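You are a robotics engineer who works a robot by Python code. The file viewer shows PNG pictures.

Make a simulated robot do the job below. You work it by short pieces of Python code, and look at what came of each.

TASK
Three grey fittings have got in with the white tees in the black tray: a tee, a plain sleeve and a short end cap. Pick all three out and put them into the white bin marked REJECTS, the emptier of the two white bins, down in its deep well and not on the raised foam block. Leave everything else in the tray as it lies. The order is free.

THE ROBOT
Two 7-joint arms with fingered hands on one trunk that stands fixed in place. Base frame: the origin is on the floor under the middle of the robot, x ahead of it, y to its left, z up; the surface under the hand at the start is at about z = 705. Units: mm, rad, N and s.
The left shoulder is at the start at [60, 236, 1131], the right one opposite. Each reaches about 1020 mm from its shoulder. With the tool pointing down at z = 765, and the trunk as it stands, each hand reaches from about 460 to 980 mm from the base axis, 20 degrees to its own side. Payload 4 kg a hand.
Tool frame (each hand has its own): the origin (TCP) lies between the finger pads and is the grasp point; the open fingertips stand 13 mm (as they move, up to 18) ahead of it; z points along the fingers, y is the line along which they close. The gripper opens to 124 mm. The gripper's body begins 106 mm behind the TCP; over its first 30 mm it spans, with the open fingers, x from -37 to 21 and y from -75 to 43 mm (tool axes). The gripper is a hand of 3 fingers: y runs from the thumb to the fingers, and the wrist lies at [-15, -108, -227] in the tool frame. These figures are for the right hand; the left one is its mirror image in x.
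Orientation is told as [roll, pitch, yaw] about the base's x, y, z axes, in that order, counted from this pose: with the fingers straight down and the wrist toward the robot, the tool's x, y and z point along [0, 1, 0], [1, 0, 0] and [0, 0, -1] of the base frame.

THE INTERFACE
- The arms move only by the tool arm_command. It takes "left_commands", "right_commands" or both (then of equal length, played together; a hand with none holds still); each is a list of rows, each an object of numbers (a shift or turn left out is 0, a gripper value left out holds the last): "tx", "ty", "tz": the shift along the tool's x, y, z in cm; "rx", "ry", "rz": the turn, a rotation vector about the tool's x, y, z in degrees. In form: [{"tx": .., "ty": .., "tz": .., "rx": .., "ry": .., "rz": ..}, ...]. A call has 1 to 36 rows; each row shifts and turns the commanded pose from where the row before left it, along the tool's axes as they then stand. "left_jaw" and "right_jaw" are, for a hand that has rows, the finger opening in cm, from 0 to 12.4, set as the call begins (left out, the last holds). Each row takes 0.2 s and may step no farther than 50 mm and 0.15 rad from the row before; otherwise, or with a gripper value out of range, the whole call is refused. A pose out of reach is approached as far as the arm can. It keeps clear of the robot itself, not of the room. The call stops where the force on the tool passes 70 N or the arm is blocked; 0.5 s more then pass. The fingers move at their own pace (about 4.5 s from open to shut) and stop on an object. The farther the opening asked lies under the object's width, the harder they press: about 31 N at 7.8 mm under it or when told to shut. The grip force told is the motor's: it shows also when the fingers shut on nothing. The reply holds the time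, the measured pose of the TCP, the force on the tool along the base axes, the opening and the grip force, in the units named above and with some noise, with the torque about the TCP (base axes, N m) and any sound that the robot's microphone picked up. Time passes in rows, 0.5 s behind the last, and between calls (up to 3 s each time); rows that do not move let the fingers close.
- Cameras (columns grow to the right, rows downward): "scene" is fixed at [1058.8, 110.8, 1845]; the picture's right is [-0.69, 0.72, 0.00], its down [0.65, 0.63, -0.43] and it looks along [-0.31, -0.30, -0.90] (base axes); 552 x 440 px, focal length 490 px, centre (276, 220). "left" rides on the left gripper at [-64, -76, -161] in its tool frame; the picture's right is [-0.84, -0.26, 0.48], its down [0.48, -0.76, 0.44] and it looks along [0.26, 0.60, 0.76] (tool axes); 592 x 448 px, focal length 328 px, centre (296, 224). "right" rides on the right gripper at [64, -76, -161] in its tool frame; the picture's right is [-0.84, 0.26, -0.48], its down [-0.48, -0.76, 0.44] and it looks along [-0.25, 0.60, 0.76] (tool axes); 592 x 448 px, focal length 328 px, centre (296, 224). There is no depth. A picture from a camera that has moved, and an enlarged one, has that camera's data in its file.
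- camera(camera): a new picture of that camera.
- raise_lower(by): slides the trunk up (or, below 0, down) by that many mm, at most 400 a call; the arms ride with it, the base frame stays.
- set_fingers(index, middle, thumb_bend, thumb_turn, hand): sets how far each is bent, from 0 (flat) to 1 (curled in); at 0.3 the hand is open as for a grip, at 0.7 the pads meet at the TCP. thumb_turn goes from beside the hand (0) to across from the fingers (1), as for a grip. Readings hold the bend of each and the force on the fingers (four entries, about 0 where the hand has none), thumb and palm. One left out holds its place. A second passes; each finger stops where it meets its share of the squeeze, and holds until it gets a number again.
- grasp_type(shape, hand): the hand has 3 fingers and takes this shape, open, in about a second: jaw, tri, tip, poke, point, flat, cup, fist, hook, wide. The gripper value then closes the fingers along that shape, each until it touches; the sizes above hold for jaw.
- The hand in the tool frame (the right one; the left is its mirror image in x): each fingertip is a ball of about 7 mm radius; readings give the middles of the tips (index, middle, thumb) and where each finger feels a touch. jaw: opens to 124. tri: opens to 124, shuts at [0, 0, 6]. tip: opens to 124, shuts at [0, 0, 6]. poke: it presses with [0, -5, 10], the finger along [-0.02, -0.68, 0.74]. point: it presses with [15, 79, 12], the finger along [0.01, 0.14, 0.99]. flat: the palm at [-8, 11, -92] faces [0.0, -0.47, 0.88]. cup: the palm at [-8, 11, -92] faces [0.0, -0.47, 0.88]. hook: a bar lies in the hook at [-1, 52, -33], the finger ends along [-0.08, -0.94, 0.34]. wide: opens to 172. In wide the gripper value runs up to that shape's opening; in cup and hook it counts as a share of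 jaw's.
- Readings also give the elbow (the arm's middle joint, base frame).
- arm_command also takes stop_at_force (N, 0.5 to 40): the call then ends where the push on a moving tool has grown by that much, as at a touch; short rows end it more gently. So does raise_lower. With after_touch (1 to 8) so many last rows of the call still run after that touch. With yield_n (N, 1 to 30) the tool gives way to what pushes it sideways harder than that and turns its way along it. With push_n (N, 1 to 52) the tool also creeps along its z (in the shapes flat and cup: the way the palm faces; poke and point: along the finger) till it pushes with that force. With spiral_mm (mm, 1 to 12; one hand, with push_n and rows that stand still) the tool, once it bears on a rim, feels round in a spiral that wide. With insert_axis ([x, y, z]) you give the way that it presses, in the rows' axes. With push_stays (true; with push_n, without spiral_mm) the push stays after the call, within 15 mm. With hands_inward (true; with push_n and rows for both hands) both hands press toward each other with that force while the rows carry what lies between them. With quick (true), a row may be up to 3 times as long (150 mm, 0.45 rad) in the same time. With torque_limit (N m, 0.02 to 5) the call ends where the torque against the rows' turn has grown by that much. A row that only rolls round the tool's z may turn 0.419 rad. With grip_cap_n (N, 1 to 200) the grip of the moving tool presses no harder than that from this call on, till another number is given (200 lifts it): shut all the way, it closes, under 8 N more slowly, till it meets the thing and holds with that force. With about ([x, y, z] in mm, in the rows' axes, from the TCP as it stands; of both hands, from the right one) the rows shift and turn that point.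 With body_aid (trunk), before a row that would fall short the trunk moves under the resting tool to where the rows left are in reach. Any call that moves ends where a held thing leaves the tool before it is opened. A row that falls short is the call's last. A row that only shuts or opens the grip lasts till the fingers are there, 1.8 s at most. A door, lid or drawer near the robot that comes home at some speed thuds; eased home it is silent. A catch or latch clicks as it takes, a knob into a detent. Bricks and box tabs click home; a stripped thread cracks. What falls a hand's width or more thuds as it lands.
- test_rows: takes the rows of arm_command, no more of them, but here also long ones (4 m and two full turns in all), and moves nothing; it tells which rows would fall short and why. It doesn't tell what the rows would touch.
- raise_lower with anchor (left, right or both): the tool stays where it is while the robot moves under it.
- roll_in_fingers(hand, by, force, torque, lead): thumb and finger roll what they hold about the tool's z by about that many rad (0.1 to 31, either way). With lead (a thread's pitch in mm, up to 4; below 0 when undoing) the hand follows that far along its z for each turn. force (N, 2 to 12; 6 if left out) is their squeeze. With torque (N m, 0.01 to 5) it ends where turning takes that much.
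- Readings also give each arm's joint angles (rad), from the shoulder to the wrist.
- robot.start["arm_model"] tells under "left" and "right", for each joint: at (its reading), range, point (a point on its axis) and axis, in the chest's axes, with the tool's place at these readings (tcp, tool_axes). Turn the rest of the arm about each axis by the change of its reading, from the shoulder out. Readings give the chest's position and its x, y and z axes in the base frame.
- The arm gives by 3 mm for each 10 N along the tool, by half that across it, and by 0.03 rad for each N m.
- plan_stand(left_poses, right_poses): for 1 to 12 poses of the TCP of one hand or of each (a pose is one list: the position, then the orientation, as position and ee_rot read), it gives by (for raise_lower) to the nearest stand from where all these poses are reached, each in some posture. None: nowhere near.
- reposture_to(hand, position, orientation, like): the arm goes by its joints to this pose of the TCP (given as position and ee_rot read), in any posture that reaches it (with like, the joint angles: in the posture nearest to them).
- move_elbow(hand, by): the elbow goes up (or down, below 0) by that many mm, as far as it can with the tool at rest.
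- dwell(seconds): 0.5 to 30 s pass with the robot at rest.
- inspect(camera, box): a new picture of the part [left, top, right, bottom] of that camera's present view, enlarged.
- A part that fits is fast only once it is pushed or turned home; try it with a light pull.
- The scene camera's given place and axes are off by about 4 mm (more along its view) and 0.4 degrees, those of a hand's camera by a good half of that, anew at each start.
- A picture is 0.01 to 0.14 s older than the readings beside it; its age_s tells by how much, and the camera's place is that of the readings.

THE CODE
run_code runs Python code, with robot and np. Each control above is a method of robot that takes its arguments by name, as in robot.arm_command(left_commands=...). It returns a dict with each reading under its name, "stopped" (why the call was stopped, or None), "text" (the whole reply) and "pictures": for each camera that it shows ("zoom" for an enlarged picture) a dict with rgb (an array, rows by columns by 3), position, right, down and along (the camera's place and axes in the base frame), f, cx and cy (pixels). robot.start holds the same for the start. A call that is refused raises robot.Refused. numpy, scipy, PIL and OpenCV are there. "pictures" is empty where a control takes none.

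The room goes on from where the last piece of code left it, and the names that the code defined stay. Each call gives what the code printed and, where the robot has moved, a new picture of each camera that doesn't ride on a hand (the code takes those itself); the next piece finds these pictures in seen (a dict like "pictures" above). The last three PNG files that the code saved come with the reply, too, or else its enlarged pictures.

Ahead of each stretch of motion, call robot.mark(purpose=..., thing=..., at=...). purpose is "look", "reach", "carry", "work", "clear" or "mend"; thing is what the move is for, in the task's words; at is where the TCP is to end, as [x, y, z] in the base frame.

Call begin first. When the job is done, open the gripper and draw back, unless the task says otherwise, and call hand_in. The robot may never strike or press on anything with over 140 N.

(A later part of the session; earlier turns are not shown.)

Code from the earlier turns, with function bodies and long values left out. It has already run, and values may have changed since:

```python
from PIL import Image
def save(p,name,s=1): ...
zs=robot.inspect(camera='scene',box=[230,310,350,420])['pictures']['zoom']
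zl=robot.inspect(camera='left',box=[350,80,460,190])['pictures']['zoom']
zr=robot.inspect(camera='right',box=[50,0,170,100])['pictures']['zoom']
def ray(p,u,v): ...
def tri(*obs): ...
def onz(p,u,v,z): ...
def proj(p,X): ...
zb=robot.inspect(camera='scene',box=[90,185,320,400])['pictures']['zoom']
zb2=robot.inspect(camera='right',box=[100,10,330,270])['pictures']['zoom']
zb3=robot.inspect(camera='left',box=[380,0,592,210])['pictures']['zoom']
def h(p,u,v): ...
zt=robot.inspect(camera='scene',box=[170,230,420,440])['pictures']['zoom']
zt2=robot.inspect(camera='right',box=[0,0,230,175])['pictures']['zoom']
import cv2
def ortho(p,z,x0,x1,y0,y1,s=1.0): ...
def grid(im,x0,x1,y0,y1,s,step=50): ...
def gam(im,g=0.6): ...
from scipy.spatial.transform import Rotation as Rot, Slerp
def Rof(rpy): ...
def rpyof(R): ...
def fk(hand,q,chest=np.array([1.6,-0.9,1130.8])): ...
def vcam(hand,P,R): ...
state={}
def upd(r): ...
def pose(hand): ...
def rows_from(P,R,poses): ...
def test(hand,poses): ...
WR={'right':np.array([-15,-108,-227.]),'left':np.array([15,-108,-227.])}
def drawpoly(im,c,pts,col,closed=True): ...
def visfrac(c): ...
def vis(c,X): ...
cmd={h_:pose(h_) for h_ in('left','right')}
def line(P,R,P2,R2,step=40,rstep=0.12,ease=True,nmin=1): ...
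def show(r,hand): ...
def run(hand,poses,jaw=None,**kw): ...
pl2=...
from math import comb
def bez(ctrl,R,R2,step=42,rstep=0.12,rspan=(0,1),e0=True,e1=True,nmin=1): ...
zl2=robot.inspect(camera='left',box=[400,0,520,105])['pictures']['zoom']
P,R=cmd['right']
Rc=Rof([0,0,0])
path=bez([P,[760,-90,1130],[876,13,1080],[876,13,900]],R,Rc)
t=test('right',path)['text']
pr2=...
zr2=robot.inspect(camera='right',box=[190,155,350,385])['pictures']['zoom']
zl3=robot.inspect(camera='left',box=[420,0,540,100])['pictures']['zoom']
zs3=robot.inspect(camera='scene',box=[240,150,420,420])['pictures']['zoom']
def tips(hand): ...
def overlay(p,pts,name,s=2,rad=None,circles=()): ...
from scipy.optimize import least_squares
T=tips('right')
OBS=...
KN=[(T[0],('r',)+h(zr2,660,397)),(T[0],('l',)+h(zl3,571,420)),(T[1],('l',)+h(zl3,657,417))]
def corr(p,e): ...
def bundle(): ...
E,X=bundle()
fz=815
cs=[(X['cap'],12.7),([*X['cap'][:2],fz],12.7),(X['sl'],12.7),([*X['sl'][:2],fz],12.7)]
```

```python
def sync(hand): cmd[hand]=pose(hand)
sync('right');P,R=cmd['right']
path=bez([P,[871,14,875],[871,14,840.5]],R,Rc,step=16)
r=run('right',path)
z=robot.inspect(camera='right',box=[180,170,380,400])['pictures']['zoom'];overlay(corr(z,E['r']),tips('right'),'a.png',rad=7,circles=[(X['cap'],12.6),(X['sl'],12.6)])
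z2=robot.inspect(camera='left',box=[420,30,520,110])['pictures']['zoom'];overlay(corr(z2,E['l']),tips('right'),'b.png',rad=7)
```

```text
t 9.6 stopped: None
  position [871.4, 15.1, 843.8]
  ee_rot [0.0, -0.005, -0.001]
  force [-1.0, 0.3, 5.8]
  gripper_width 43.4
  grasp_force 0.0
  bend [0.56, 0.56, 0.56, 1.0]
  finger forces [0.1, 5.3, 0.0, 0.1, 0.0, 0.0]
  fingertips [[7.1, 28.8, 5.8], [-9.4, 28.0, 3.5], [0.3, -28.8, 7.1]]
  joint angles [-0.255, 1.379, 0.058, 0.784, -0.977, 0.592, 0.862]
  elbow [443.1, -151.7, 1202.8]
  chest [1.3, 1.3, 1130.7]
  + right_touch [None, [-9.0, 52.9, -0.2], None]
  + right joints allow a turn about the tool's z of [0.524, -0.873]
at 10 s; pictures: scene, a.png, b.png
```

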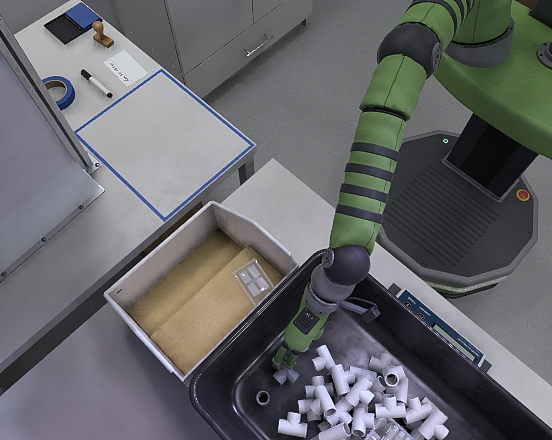

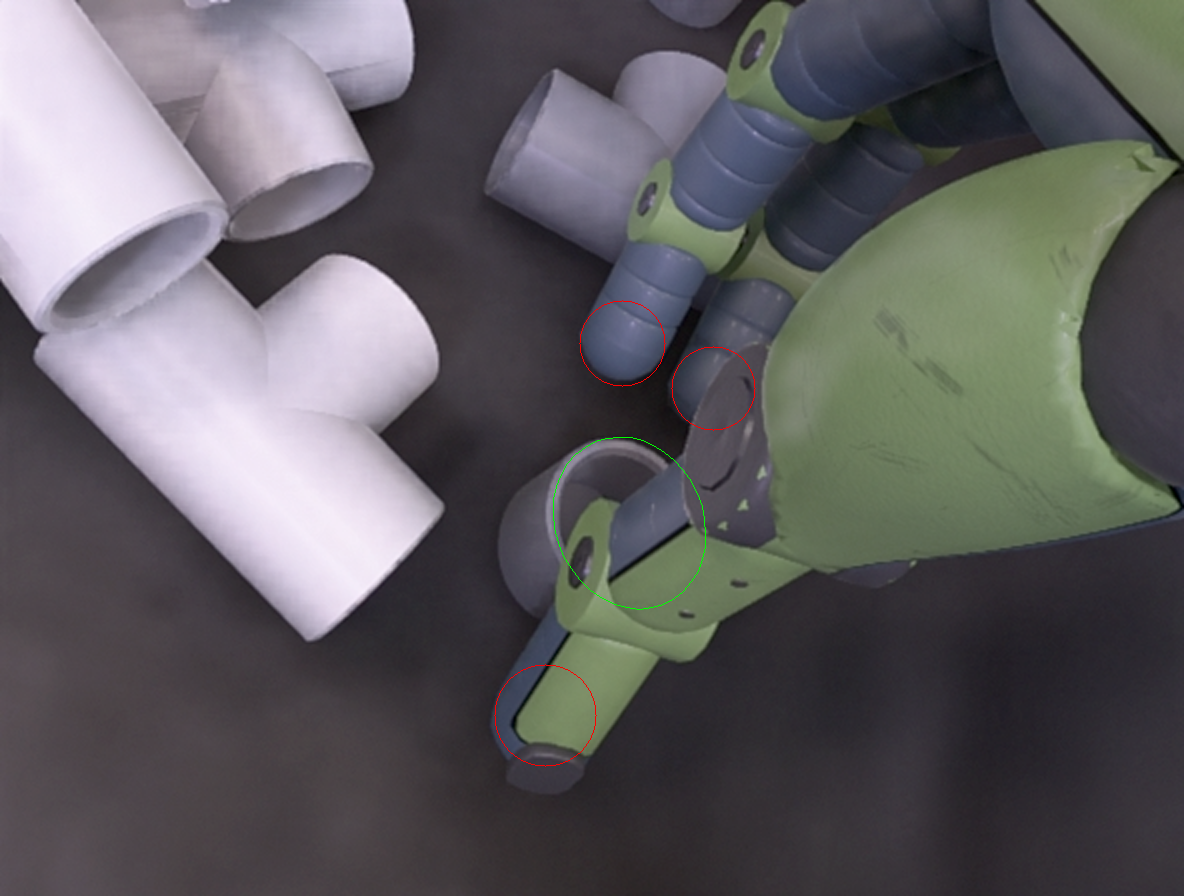

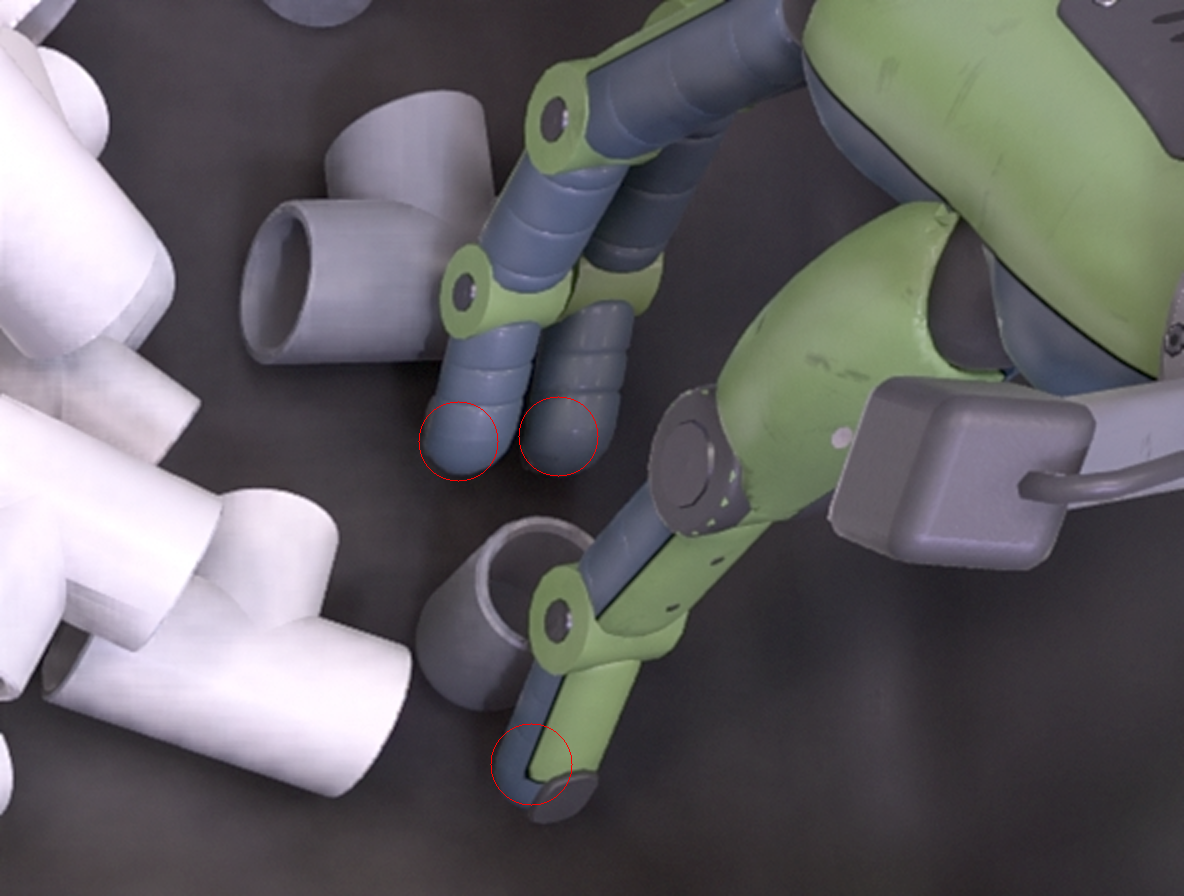

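```python
P,R=cmd['right']
r=run('right',[(P,R)]*3,jaw=0,grip_cap_n=12)
z=robot.inspect(camera='right',box=[180,170,380,400])['pictures']['zoom'];overlay(corr(z,E['r']),tips('right'),'a.png',rad=7,circles=[(X['cap'],12.6),(X['sl'],12.6)])
z2=robot.inspect(camera='left',box=[420,30,520,110])['pictures']['zoom'];overlay(corr(z2,E['l']),tips('right'),'b.png',rad=7)
```

```text
t 11.1 stopped: None
  position [871.1, 14.9, 840.8]
  ee_rot [0.0, 0.0, 0.002]
  force [-0.1, 1.1, 1.3]
  gripper_width 23.2
  grasp_force 11.6
  bend [0.62, 0.61, 0.64, 1.0]
  finger forces [7.6, 4.3, 0.0, 0.1, 12.1, 0.0]
  fingertips [[8.2, 20.5, 4.4], [-9.5, 22.1, 4.6], [-0.1, -17.7, 8.2]]
  joint angles [-0.253, 1.382, 0.061, 0.78, -0.974, 0.597, 0.855]
  elbow [446.3, -152.0, 1197.6]
  chest [1.8, 1.3, 1130.6]
  + left_mean force [0.0, 0.21, -0.06]
  + right_mean force [-0.36, -0.06, 1.28]
  + right_touch [[6.2, 15.4, 4.0], [-7.3, 16.4, 3.4], [0.9, -7.5, -4.0]]
  + right joints allow a turn about the tool's z of [0.524, -0.873]
at 11 s; pictures: scene, a.png, b.png
```

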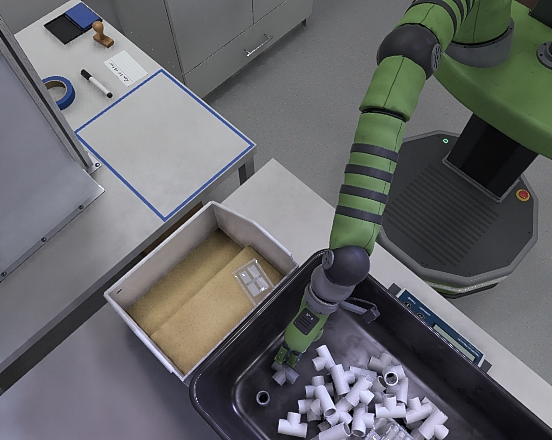

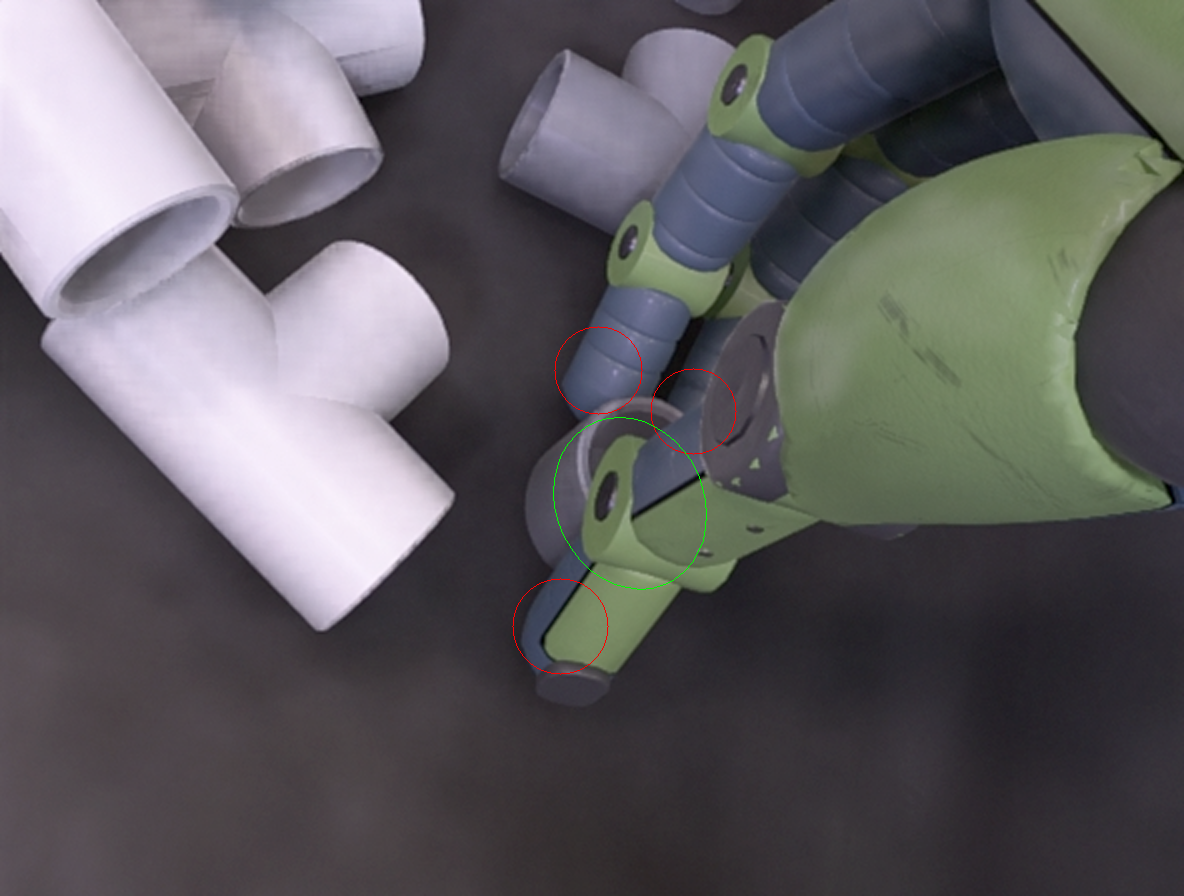

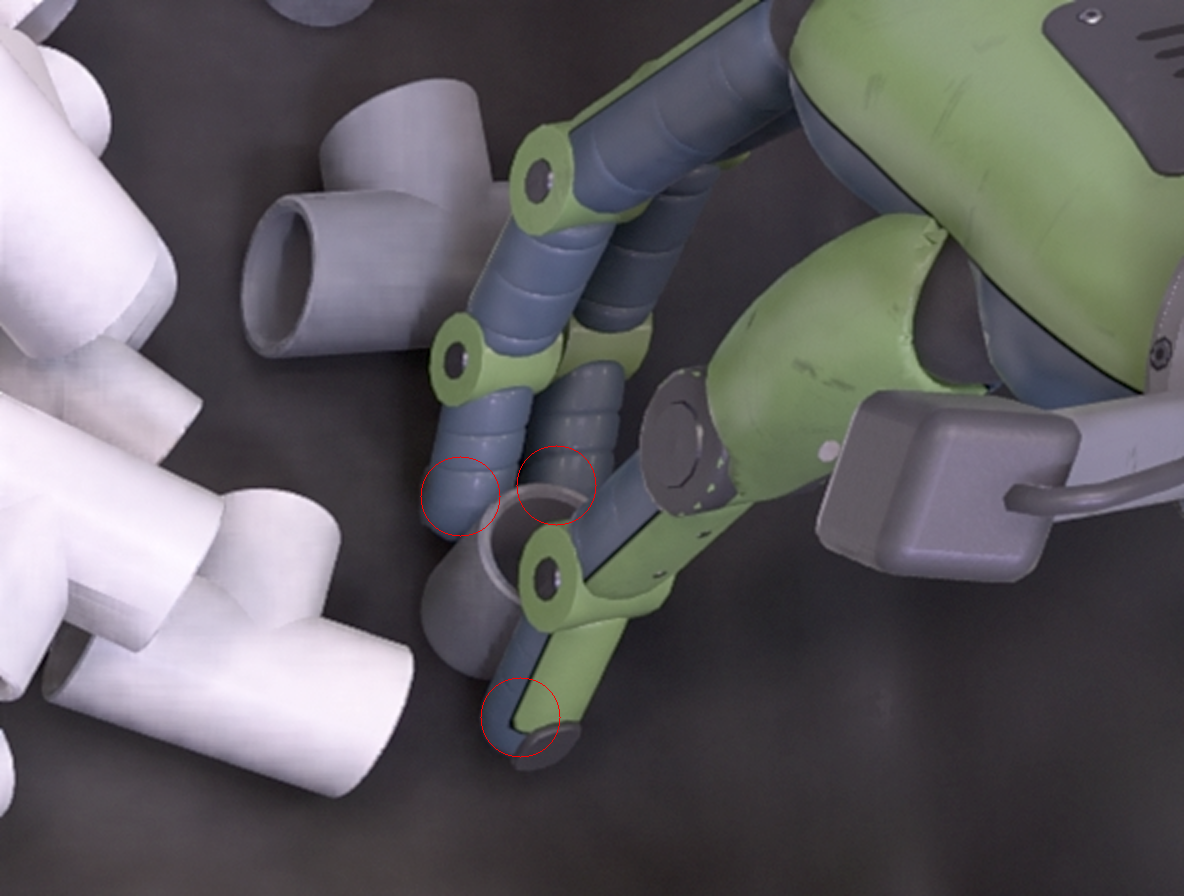

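```python
B=(680,820,-110,30);s=3.6
ims=[grid(gam(ortho(corr(p,E[k]),948,*B,s)),*B,s,step=20) for p,k in((zt,'s'),(zb3,'l'),(zt2,'r'),(pl2,'l'))]
Image.fromarray(np.vstack([np.hstack(ims[:2]),np.hstack(ims[2:])])).save('o1.png')
B=(980,1120,-110,110);s=3
ims=[grid(gam(ortho(corr(p,E[k]),948,*B,s)),*B,s,step=20) for p,k in((zt,'s'),(zb3,'l'),(zt2,'r'),(pr2,'r'))]
Image.fromarray(np.vstack([np.hstack(ims[:2]),np.hstack(ims[2:])])).save('o2.png')
Pm,Rm=pose('right');zc_,z2c=corr(z,E['r']),corr(z2,E['l'])
for n,a,b in(('idx DIP',(627,241),(455,358)),('idx PIP',(733,88),(539,181)),('th IP',(606,490),(547,579)),('th MCP',(738,395),(672,441))):
    x_,e_=tri(h(zc_,*a),h(z2c,*b));print(n,Rm.T@(x_-Pm),e_)
    for xx in (8,12,17):
        o,d=ray(*h(zc_,*a));o=Rm.T@(o-Pm);d=Rm.T@d;print('   x=',xx,o+d*(xx-o[0])/d[0])
```

```text
idx DIP [14.  37.4 -7.2] [0.6, 0.6]
   x= 8 [ 8.  51.3 12.6]
   x= 12 [12.  41.9 -0.1]
   x= 17 [ 17.   30.3 -15.9]
idx PIP [ 15.3  49.6 -35.9] [0.5, 0.5]
   x= 8 [  8.   69.4 -15.6]
   x= 12 [ 12.   58.7 -26.2]
   x= 17 [ 17.   45.5 -39.5]
th IP [  8.4  -6.7 -15.7] [0.3, 0.3]
   x= 8 [  8.   -6.6 -14.7]
   x= 12 [ 12.  -11.8 -25.4]
   x= 17 [ 17.  -18.2 -38.8]
th MCP [  8.4  -3.9 -48.7] [1.1, 1.1]
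   x= 8 [  8.   -4.1 -47.1]
   x= 12 [ 12.   -9.5 -55.4]
   x= 17 [ 17.  -16.2 -65.9]
at 11 s; pictures: o1.png, o2.png
```

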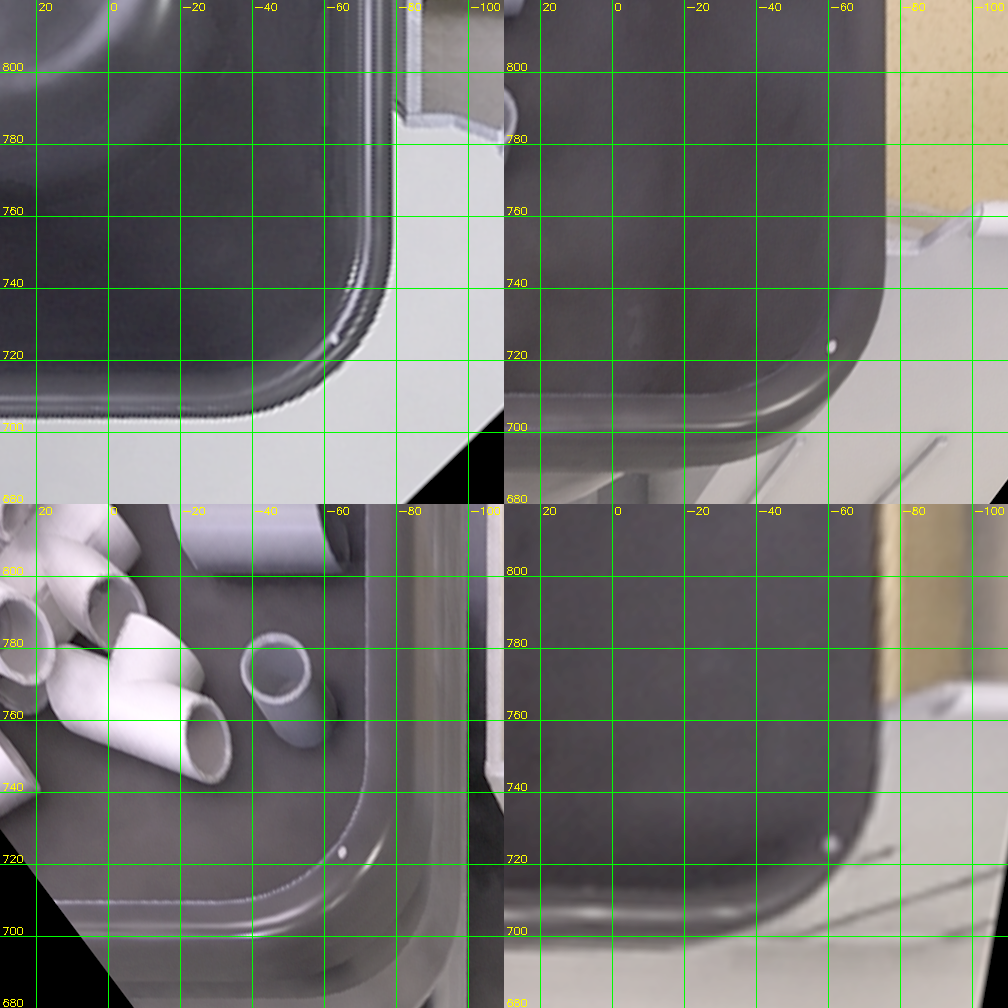

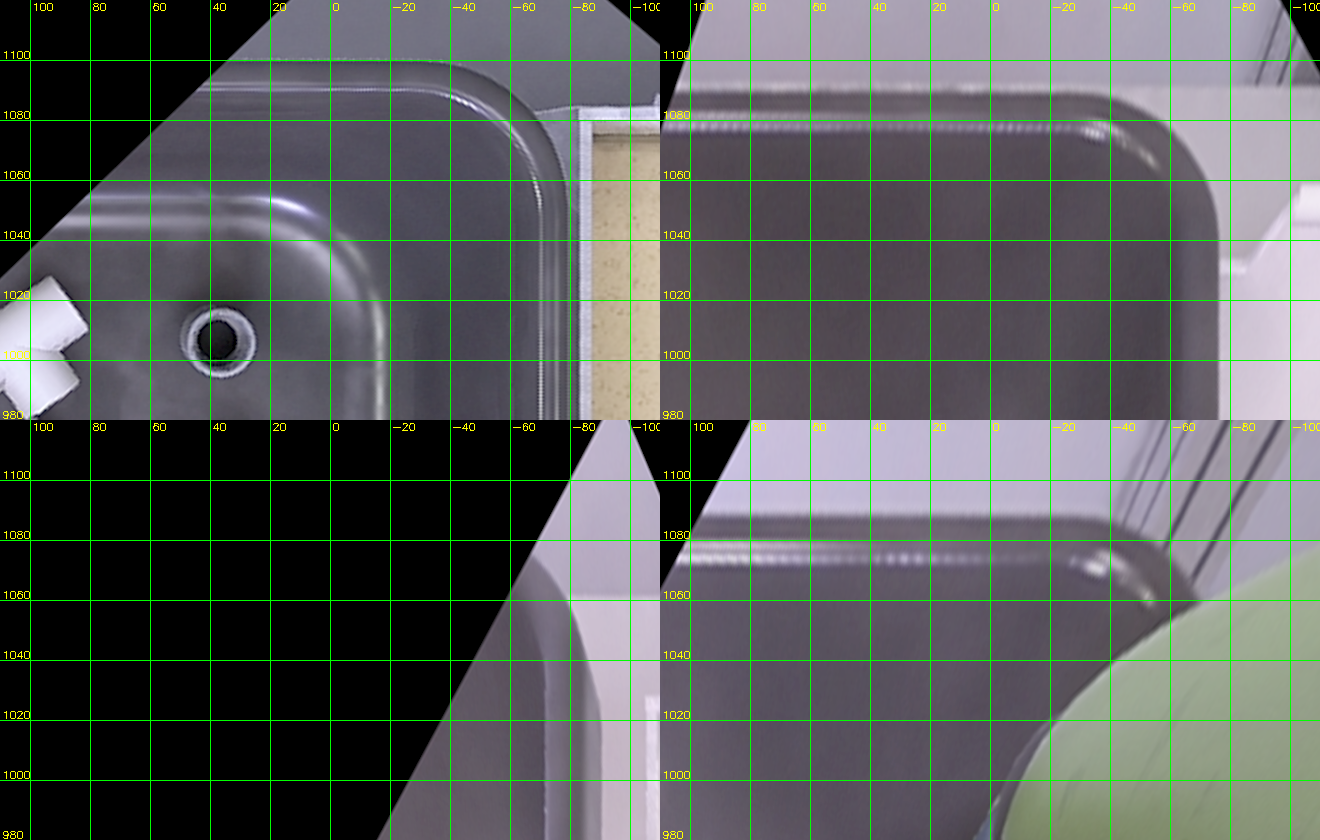

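```python
from scipy.spatial import cKDTree
def rrect(x0,x1,y0,y1,r,ds=3):
    o=[]
    for cx,cy,a0 in((x1-r,y1-r,0),(x0+r,y1-r,90),(x0+r,y0+r,180),(x1-r,y0+r,270)):
        a=np.radians(np.linspace(a0,a0+90,int(r*1.6/ds)+2));o+=list(zip(cx+r*np.cos(a),cy+r*np.sin(a)))
    for x in np.arange(x0+r,x1-r,ds): o+=[(x,y0),(x,y1)]
    for y in np.arange(y0+r,y1-r,ds): o+=[(x0,y),(x1,y)]
    return np.array(o)
def ring(ins,z): 
    q=rrect(708+ins,1093-ins,-73+ins,480-ins,40);return np.c_[q,np.full(len(q),z)]
tray=[ring(6*np.cos(a),940+6*np.sin(a)) for a in np.linspace(-0.3,np.pi+0.5,9)]
tray+=[ring(6+(940-z)*0.2+(0 if z>845 else 22-np.sqrt(22**2-(845-z)**2)),z) for z in np.arange(823.5,940,3)]
tray=np.vstack(tray)
b=[]
for y in np.arange(-362,-90,3):
    top=min(931,831+(y+362)*0.7)
    for z in np.arange(top,714,-4): b+=[(772,y,z),(780,y,z),(1076,y,z)]
for x in np.arange(775,1083,4):
    for z in np.arange(715,832,4): b.append((x,-347-max(0,z-770)*0.17,z))
    for z in np.arange(800,915,4): b.append((x,-95,z))
    for z in np.arange(715,803,4): b.append((x,-233,z))
    for y in np.arange(-233,-95,4): b.append((x,y,802 if x>900 else 820))
binp=np.array(b,float)
TR={'tray':cKDTree(tray),'bin':cKDTree(binp)}
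def seg(a,b,r0,r1,n=6):
    t=np.linspace(0,1,n)[:,None];return np.c_[np.array(a)*(1-t)+np.array(b)*t,r0*(1-t)+r1*t]
def handsph(w):
    d=(w-24)/2
    f=lambda x0,x1:np.vstack([seg((x0,20+d,5),(x0,39+d*.85,-8-d*.2),7.5,9),seg((x0,39+d*.85,-8-d*.2),((x0+x1)/2,52+d*.55,-38-d*.2),9,10),seg(((x0+x1)/2,52+d*.55,-38-d*.2),(x1,35,-88),10,13)])
    return {'fing':np.vstack([f(8,4),f(-9,-17)]),
      'thumb':np.vstack([seg((0,-19-d,8),(0,-8-d*.8,-16),8,9),seg((0,-8-d*.8,-16),(0,-5-d*.55,-49),9,12),seg((0,-5-d*.55,-49),(3,-25,-115),12,21)]),
      'palm':np.vstack([seg((-8,15,-105),(-12,-48,-147),26,32),seg((-15,-48,-147),(-15,-108,-227),34,39,8)]),
      'cam':np.vstack([[(67,-83,-170,22)],seg((67,-83,-170),(0,-60,-160),13,13)])}
def clear(P,R,w,zs=1131,trees=None):
    out={};S={k:np.c_[P+v[:,:3]@R.T,v[:,3]] for k,v in handsph(w).items()}
    W=P+R@WR['right'];sh=np.array([60.4,-234.5,zs]);u=(sh-W)/np.linalg.norm(sh-W)
    S['fore']=seg(W,W+u*250,40,44,50)
    for k,v in S.items(): out[k]=round(float(min((t.query(v[:,:3])[0]-v[:,3]).min() for t in (trees or TR).values())),1)
    out['reach']=round(float(np.linalg.norm(sh-W)),1);return out
def pathclear(path,w,zs=1131):
    cs=[clear(p,R,w,zs) for p,R in path];return {k:(max if k=='reach' else min)(c[k] for c in cs) for k in cs[0]}
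P,R=cmd['right']
path=bez([P,[868,20,1040],[872,-60,1080],[892,-300,1060],[895,-280,900],[895,-274,748]],R,Rc)
print(np.array([p for p,_ in path]));print(pathclear(path,24))
t=test('right',path)['text'];print(t)
```

```text
[[ 870.8   14.3  855.8]
 [ 870.5   13.9  876.3]
 [ 870.3   11.9  901.2]
 [ 870.3    6.8  929.7]
 [ 870.6   -3.6  960.3]
 [ 871.5  -22.4  989.9]
 [ 873.3  -51.2 1013.6]
 [ 875.9  -87.8 1026.9]
 [ 879.1 -127.8 1028.6]
 [ 882.4 -167.4 1019.3]
 [ 885.7 -203.1 1000.1]
 [ 888.6 -232.3  972.6]
 [ 890.9 -253.1  939.6]
 [ 892.6 -266.1  904.5]
 [ 893.7 -272.8  870. ]
 [ 894.4 -275.6  837.7]
 [ 894.7 -276.   808.8]
 [ 894.9 -275.5  783.8]
 [ 895.  -274.6  763.3]
 [ 895.  -274.   748. ]]
{'fing': 24.0, 'thumb': 24.4, 'palm': 20.4, 'cam': 10.0, 'fore': 36.4, 'reach': 745.2}
every row is in reach
right fingertips at the last pose, as now bent (base frame): [[914.0, -266.0, 742.0], [915.0, -283.0, 742.0], [877.0, -274.0, 739.0]]
at 11 s; pictures: scene
```

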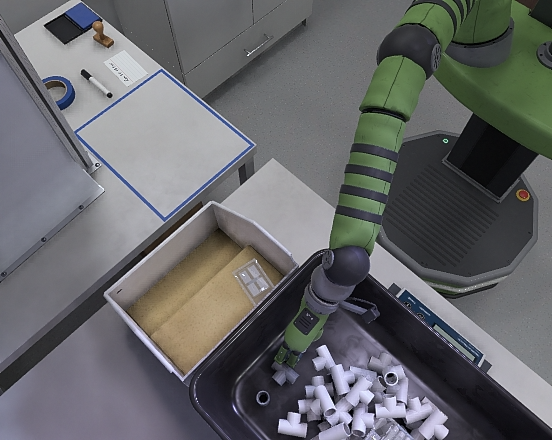

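```python
path=bez([P,[868,20,1040],[874,-60,1080],[903,-300,1060],[905,-280,900],[905,-274,744]],R,Rc)
print(pathclear(path,24));t=test('right',path+[([905,-274,728],Rc)])['text'];print(t)
if t.startswith('every'):
    robot.mark(purpose='carry',thing='grey end cap',at=[905,-274,733])
    r=run('right',path)
    pr3=robot.camera(camera='right')['pictures']['right'];save(pr3,'r.png',2)
    zs4=robot.inspect(camera='scene',box=[230,310,350,420])['pictures']['zoom'];save(zs4,'zs4.png',2)
```

```text
{'fing': 24.0, 'thumb': 23.8, 'palm': 25.0, 'cam': 20.0, 'fore': 34.4, 'reach': 755.7}
every row is in reach
right fingertips at the last pose, as now bent (base frame): [[924.0, -266.0, 722.0], [925.0, -283.0, 722.0], [887.0, -274.0, 719.0]]
t 16.4 stopped: None
  position [904.1, -272.8, 743.1]
  ee_rot [0.0, 0.002, 0.002]
  force [-1.1, -0.9, 0.0]
  gripper_width 22.7
  grasp_force 12.7
  bend [0.62, 0.61, 0.64, 1.0]
  finger forces [7.4, 4.2, 0.0, 0.1, 12.1, 0.0]
  fingertips [[8.2, 20.5, 4.4], [-8.8, 19.9, 5.0], [-0.1, -17.7, 8.2]]
  joint angles [0.213, 1.44, 0.229, 0.649, -0.84, 0.45, 0.272]
  elbow [453.7, -309.4, 1118.1]
  chest [3.6, -0.2, 1130.8]
  + right_touch [[6.7, 16.4, 5.7], [-7.2, 15.5, 4.4], [1.2, -6.9, -3.6]]
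  + right joints allow a turn about the tool's z of [0.698, -0.349]
at 16 s; pictures: scene, r.png, zs4.png
```

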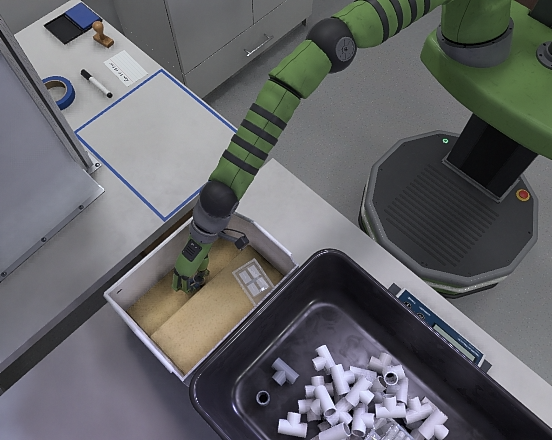

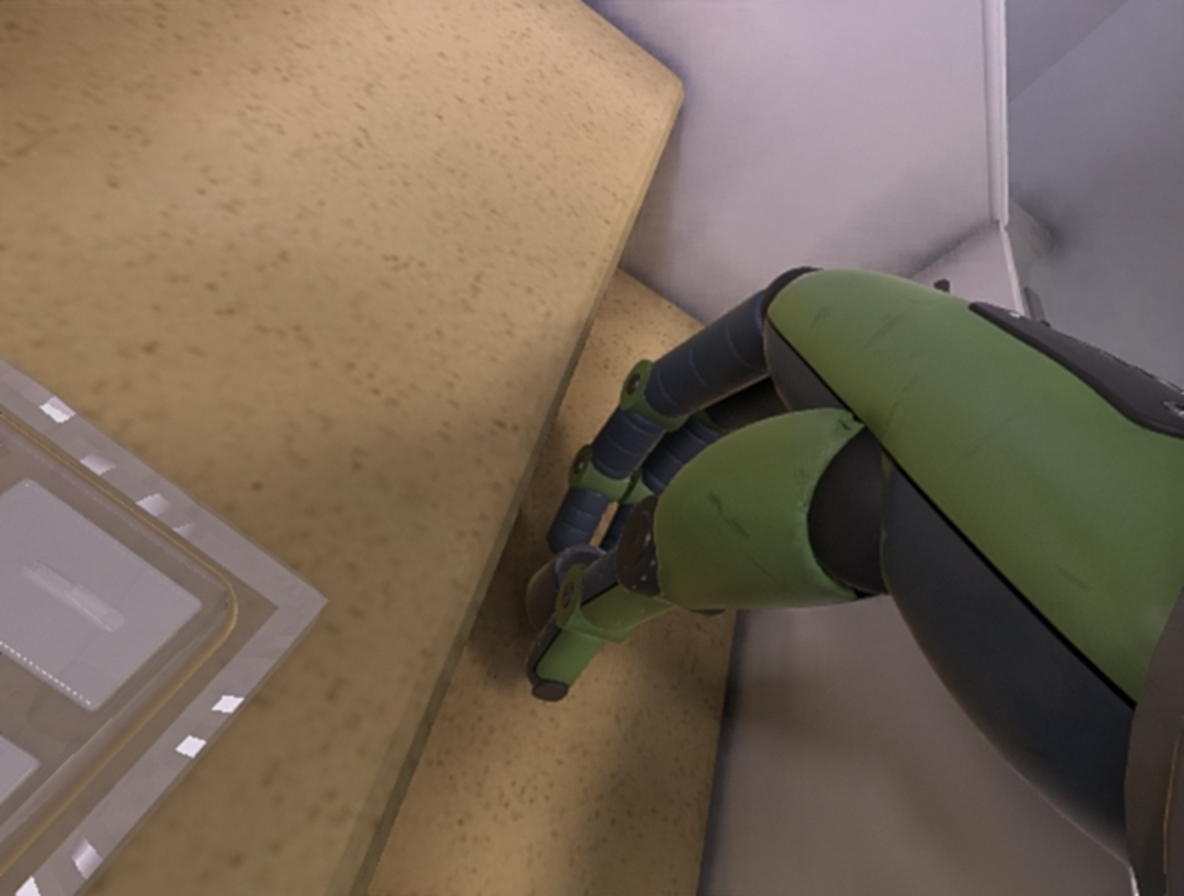

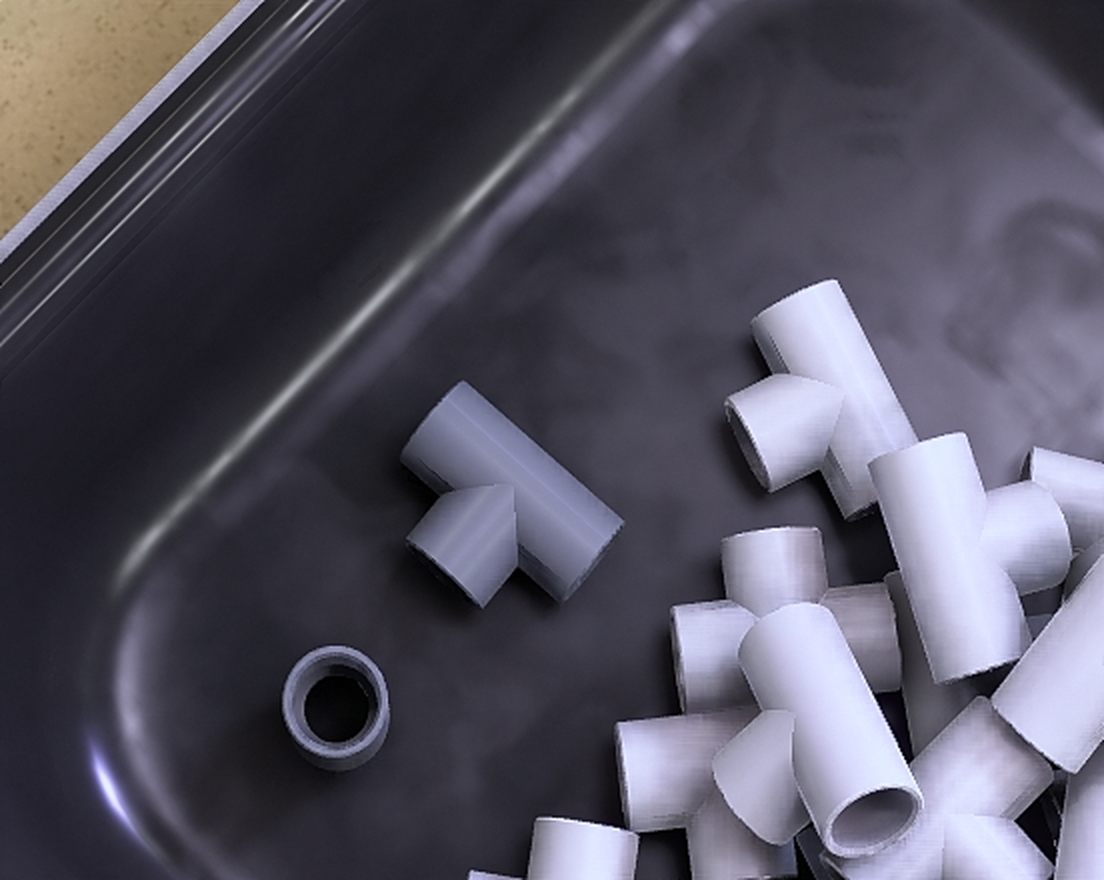

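```python
P,R=cmd['right']
r=run('right',[(P+[0,0,-dz],R) for dz in(4,7,10,12,14,16)],stop_at_force=2.5)
Pm,_=pose('right')
robot.mark(purpose='clear',thing='grey end cap',at=Pm.tolist())
P,R=cmd['right']
r=run('right',[(P,R)],jaw=44)
pr4=robot.camera(camera='right')['pictures']['right'];save(pr4,'r.png',2)
```

```text
t 18.0 stopped: stopped in row 6 (right hand): the force on the tool changed by as much as was asked; the commanded pose now lies on the row's line, as far along as the tool got
  position [904.3, -272.2, 733.7]
  ee_rot [0.0, 0.0, 0.001]
  force [-0.9, 0.8, 1.6]
  gripper_width 22.8
  grasp_force 12.2
  bend [0.61, 0.61, 0.63, 1.0]
  finger forces [7.9, 4.8, 0.0, 0.0, 14.5, 0.1]
  fingertips [[8.2, 20.5, 4.4], [-8.9, 20.9, 4.6], [-1.2, -15.9, 8.3]]
  joint angles [0.213, 1.464, 0.23, 0.623, -0.834, 0.449, 0.262]
  elbow [450.8, -309.4, 1107.3]
  chest [3.4, -0.1, 1130.8]
  + right_touch [[7.8, 16.5, 4.8], [-6.7, 16.5, 4.1], [1.5, -6.0, -4.8]]
  + right joints allow a turn about the tool's z of [0.698, -0.175]
  + stopped in row 6 (right hand) the force on the tool changed by as much as was asked; the commanded pose now lies on the row's line, as far along as the tool got
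t 19.3 stopped: None
  position [904.8, -273.5, 731.6]
  ee_rot [0.0, 0.0, 0.002]
  force [-0.2, -0.7, 0.1]
  gripper_width 44.2
  grasp_force 0.1
  bend [0.55, 0.56, 0.56, 1.0]
  finger forces [0.0, 0.0, 0.0, 0.1, 0.1, 0.0]
  fingertips [[7.3, 29.1, 5.3], [-9.1, 29.5, 5.3], [-0.3, -29.9, 6.8]]
  joint angles [0.215, 1.464, 0.229, 0.623, -0.834, 0.447, 0.26]
  elbow [451.1, -308.5, 1110.3]
  chest [3.6, -0.2, 1130.8]
  + left_mean force [0.2, 0.19, -0.06]
  + right_mean force [-0.14, 0.31, 0.82]
  + right joints allow a turn about the tool's z of [0.698, -0.175]
at 19 s; pictures: scene, r.png
```

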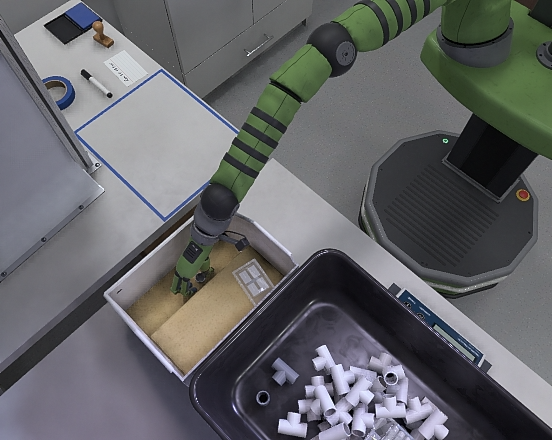

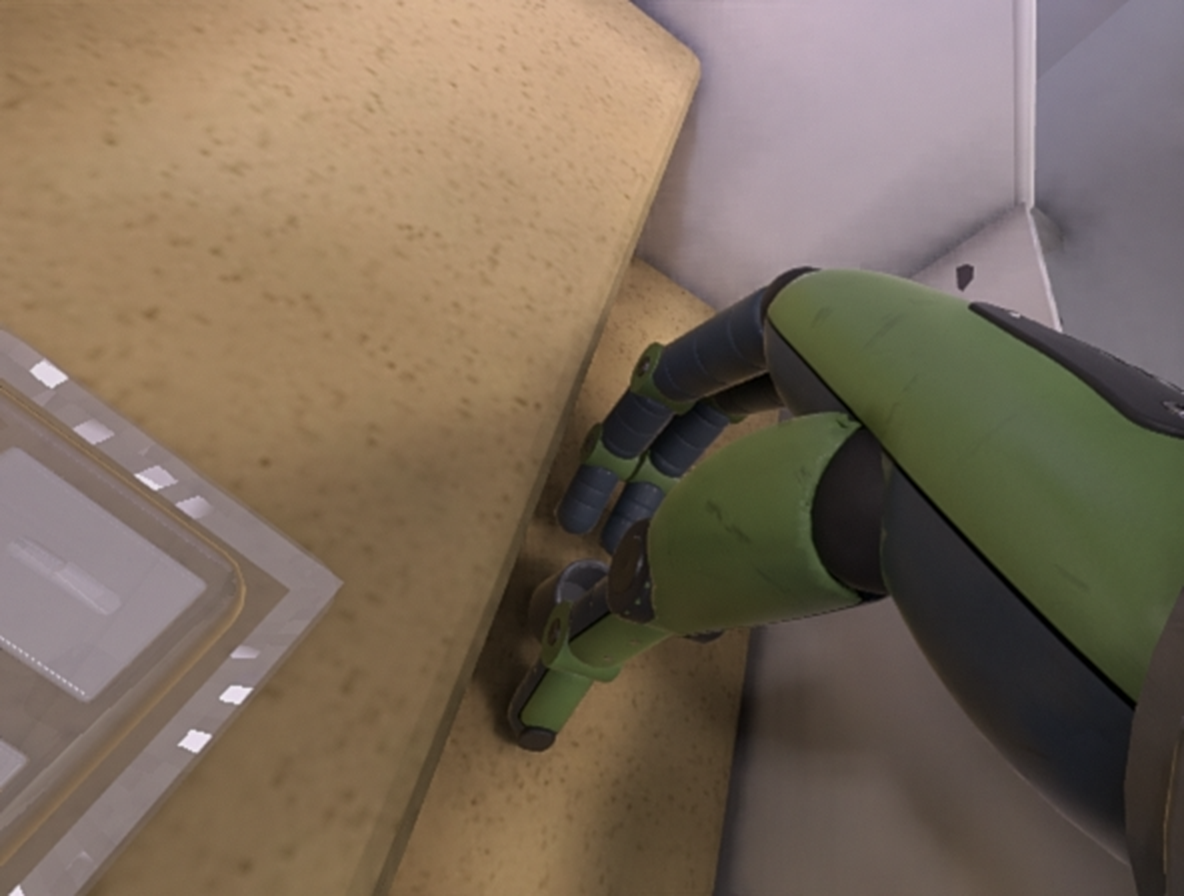

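```python
c4=corr(zs4,E['s'])
tp={n:onz(*h(c4,*uv),835) for n,uv in dict(R1=(462,381),R2=(401,457),L1=(624,523),L2=(562,602),B1=(406,541),B2=(483,608)).items()};print(tp)
def cyl(a,b,r,ds=2):
    a=np.array(a,float);b=np.array(b,float);u=(b-a)/np.linalg.norm(b-a);v=np.cross(u,[0.3,0.2,1]);v/=np.linalg.norm(v);w=np.cross(u,v)
    return np.array([a+u*t+r*(np.cos(p)*v+np.sin(p)*w) for t in np.linspace(0,np.linalg.norm(b-a),int(np.linalg.norm(b-a)/ds)+1) for p in np.linspace(0,6.28,36)])
tR,tL,tB=(tp['R1']+tp['R2'])/2,(tp['L1']+tp['L2'])/2,(tp['B1']+tp['B2'])/2;tC=(tR+tL)/2
print(tR,tL,tB,tC,np.degrees(np.arctan2(*(tB-tC)[[1,0]])))
TR['tee']=cKDTree(np.vstack([cyl(tR,tL,12.5),cyl(tC,tB,12.5)]))
wh=[]
for a,b_ in(((793,300),(880,480)),((746,443),(830,395)),((773,535),(778,650)),((678,658),(890,635)),((621,776),(760,765)),((585,826),(575,940))):
    A_,B_=onz(*h(c4,*a),836),onz(*h(c4,*b_),836);wh.append(cyl(A_,B_,13));print(A_,B_)
ct=corr(zt,E['s']);wh.append(cyl(onz(*h(ct,485,822),836),onz(*h(ct,601,840),836),13));wh.append(cyl(onz(*h(ct,653,663),862),onz(*h(ct,697,763),875),14))
TR['white']=cKDTree(np.vstack(wh))
qnow=np.array(state['right_joint angles'])
print('fk check',fk('right',qnow,np.array(state['chest position']))[0],state['right_position'])
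def orient(theta,az,tilt,c):
    # hand line wrist->grasp point: theta from vertical, bearing az; closing line rises by tilt, fingers to the right
    a=np.array([np.sin(theta)*np.cos(az),np.sin(theta)*np.sin(az),-np.cos(theta)]);v=c-WR['right'];v=v/np.linalg.norm(v)
    cphi=(v[1]-a[2]*np.sin(tilt))/(np.sin(theta)*np.cos(tilt));ph=az-np.arccos(cphi)
    y=np.array([np.cos(tilt)*np.cos(ph),np.cos(tilt)*np.sin(ph),np.sin(tilt)])
    return Rot.align_vectors([a,y],[v,[0,1,0]])[0].as_matrix(),np.degrees(ph)
ctool=np.array([-0.5,4,2.]);Cs=np.array([1000.2,28.7,846])
for th in(56,58,60,62):
  for az in(8,15):
    for tilt in(5,12,20):
        R,ph=orient(np.radians(th),np.radians(az),np.radians(tilt),ctool);P=Cs-R@ctool
        tz=(P+np.array([[8,20.5,4.4],[-9,21,4.6],[0,-17.7,8.2],[0,-6.7,-15.7]])@R.T)[:,2]
        print(th,az,tilt,'close dir',round(ph),P+R@WR['right'],tz,clear(P,R,46),clear(P,R,46,1081)['reach'])
```

```text
{'R1': array([923.2,  -3.2, 835. ]), 'R2': array([947.1,  -1.4, 835. ]), 'L1': array([920.2,  49.3, 835. ]), 'L2': array([944.5,  51. , 835. ]), 'B1': array([960.6,  13.5, 835. ]), 'B2': array([958.9,  38. , 835. ])}
[935.2  -2.3 835. ] [932.3  50.2 835. ] [959.8  25.8 835. ] [933.7  23.9 835. ] 4.013745558616586
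[850.8  43.3 836. ] [868.8  88.2 836. ]
[885.2  58.3 836. ] [861.9  65.6 836. ]
[897.   77.8 836. ] [916.2  96.6 836. ]
[934.5  80.3 836. ] [894.7 114.  836. ]
[963.9  88.6 836. ] [938.9 111.  836. ]
[978.1  90.  836. ] [998.1 105.4 836. ]
fk check [ 905.4 -274.3  736.8] [904.8, -273.5, 731.6]
56 8 5 close dir -46 [790.6  -0.8 988.8] [851.7 839.7 840.1 858. ] {'fing': 3.6, 'thumb': 11.0, 'palm': 5.2, 'cam': 58.4, 'fore': 16.6, 'reach': 779.8} 772.2
56 8 12 close dir -39 [790.6  -0.8 988.8] [852.8 842.4 837.1 857.6] {'fing': 11.4, 'thumb': 9.6, 'palm': 12.9, 'cam': 61.7, 'fore': 16.6, 'reach': 779.8} 772.2
56 8 20 close dir -28 [790.6  -0.8 988.8] [853.6 845.8 833.7 857.1] {'fing': 24.6, 'thumb': 7.0, 'palm': 25.2, 'cam': 66.0, 'fore': 16.6, 'reach': 779.8} 772.2
56 15 5 close dir -39 [795.7 -26.1 988.8] [851.7 839.7 840.1 858. ] {'fing': -0.1, 'thumb': 10.1, 'palm': -0.8, 'cam': 42.9, 'fore': 16.7, 'reach': 777.4} 769.8
56 15 12 close dir -32 [795.7 -26.1 988.8] [852.8 842.4 837.1 857.6] {'fing': 8.4, 'thumb': 7.9, 'palm': 7.4, 'cam': 46.2, 'fore': 16.7, 'reach': 777.4} 769.8
56 15 20 close dir -21 [795.7 -26.1 988.8] [853.6 845.8 833.7 857.1] {'fing': 22.3, 'thumb': 5.8, 'palm': 13.6, 'cam': 50.4, 'fore': 16.7, 'reach': 777.4} 769.8
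58 8 5 close dir -47 [785.8  -1.4 981.3] [852.  839.5 840.3 857.5] {'fing': 2.0, 'thumb': 10.2, 'palm': 3.4, 'cam': 56.6, 'fore': 9.2, 'reach': 776.5} 768.4
58 8 12 close dir -41 [785.8  -1.4 981.3] [853.2 842.1 837.3 857.1] {'fing': 9.2, 'thumb': 8.9, 'palm': 10.6, 'cam': 59.7, 'fore': 9.2, 'reach': 776.5} 768.4
58 8 20 close dir -31 [785.8  -1.4 981.3] [854.1 845.4 833.9 856.6] {'fing': 21.0, 'thumb': 7.2, 'palm': 21.6, 'cam': 63.8, 'fore': 9.2, 'reach': 776.5} 768.4
58 15 5 close dir -40 [791.  -27.3 981.3] [852.  839.5 840.3 857.5] {'fing': -2.0, 'thumb': 9.6, 'palm': -3.0, 'cam': 40.4, 'fore': 9.3, 'reach': 774.1} 766.0
58 15 12 close dir -34 [791.  -27.3 981.3] [853.2 842.1 837.3 857.1] {'fing': 5.8, 'thumb': 7.9, 'palm': 4.5, 'cam': 43.5, 'fore': 9.3, 'reach': 774.1} 766.0
58 15 20 close dir -24 [791.  -27.3 981.3] [854.1 845.4 833.9 856.6] {'fing': 18.2, 'thumb': 5.9, 'palm': 10.6, 'cam': 47.5, 'fore': 9.3, 'reach': 774.1} 766.0
60 8 5 close dir -48 [781.2  -2.1 973.7] [852.3 839.4 840.5 856.9] {'fing': 0.5, 'thumb': 9.4, 'palm': 1.7, 'cam': 54.7, 'fore': 1.5, 'reach': 773.5} 764.9
60 8 12 close dir -42 [781.2  -2.1 973.7] [853.5 841.9 837.5 856.5] {'fing': 7.1, 'thumb': 8.1, 'palm': 8.3, 'cam': 57.7, 'fore': 1.5, 'reach': 773.5} 764.9
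60 8 20 close dir -33 [781.2  -2.1 973.7] [854.5 845.1 834.1 856.1] {'fing': 17.8, 'thumb': 6.7, 'palm': 18.4, 'cam': 61.5, 'fore': 1.5, 'reach': 773.5} 764.9
60 15 5 close dir -41 [786.6 -28.5 973.7] [852.3 839.4 840.5 856.9] {'fing': -3.8, 'thumb': 8.7, 'palm': -5.1, 'cam': 38.2, 'fore': 1.7, 'reach': 771.1} 762.4
60 15 12 close dir -35 [786.6 -28.5 973.7] [853.5 841.9 837.5 856.5] {'fing': 3.3, 'thumb': 7.5, 'palm': 1.9, 'cam': 41.2, 'fore': 1.7, 'reach': 771.1} 762.4
60 15 20 close dir -26 [786.6 -28.5 973.7] [854.5 845.1 834.1 856.1] {'fing': 14.7, 'thumb': 6.0, 'palm': 7.5, 'cam': 45.0, 'fore': 1.7, 'reach': 771.1} 762.4
62 8 5 close dir -49 [776.9  -2.7 965.9] [852.6 839.2 840.7 856.4] {'fing': -0.9, 'thumb': 8.5, 'palm': 0.0, 'cam': 52.8, 'fore': -6.2, 'reach': 771.0} 761.9
62 8 12 close dir -44 [776.9  -2.7 965.9] [853.9 841.7 837.7 856. ] {'fing': 5.2, 'thumb': 7.4, 'palm': 6.2, 'cam': 55.7, 'fore': -6.2, 'reach': 771.0} 761.9
62 8 20 close dir -36 [776.9  -2.7 965.9] [854.9 844.9 834.4 855.5] {'fing': 14.9, 'thumb': 6.0, 'palm': 15.6, 'cam': 59.3, 'fore': -6.2, 'reach': 771.0} 761.9
62 15 5 close dir -42 [782.4 -29.6 965.9] [852.6 839.2 840.7 856.4] {'fing': -5.5, 'thumb': 7.9, 'palm': -7.0, 'cam': 35.9, 'fore': -6.0, 'reach': 768.5} 759.3
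62 15 12 close dir -37 [782.4 -29.6 965.9] [853.9 841.7 837.7 856. ] {'fing': 1.1, 'thumb': 6.7, 'palm': -0.5, 'cam': 38.7, 'fore': -6.0, 'reach': 768.5} 759.3
62 15 20 close dir -29 [782.4 -29.6 965.9] [854.9 844.9 834.4 855.5] {'fing': 11.4, 'thumb': 5.4, 'palm': 4.3, 'cam': 42.3, 'fore': -6.0, 'reach': 768.5} 759.3
at 19 s; pictures: none, as the robot has not moved
```

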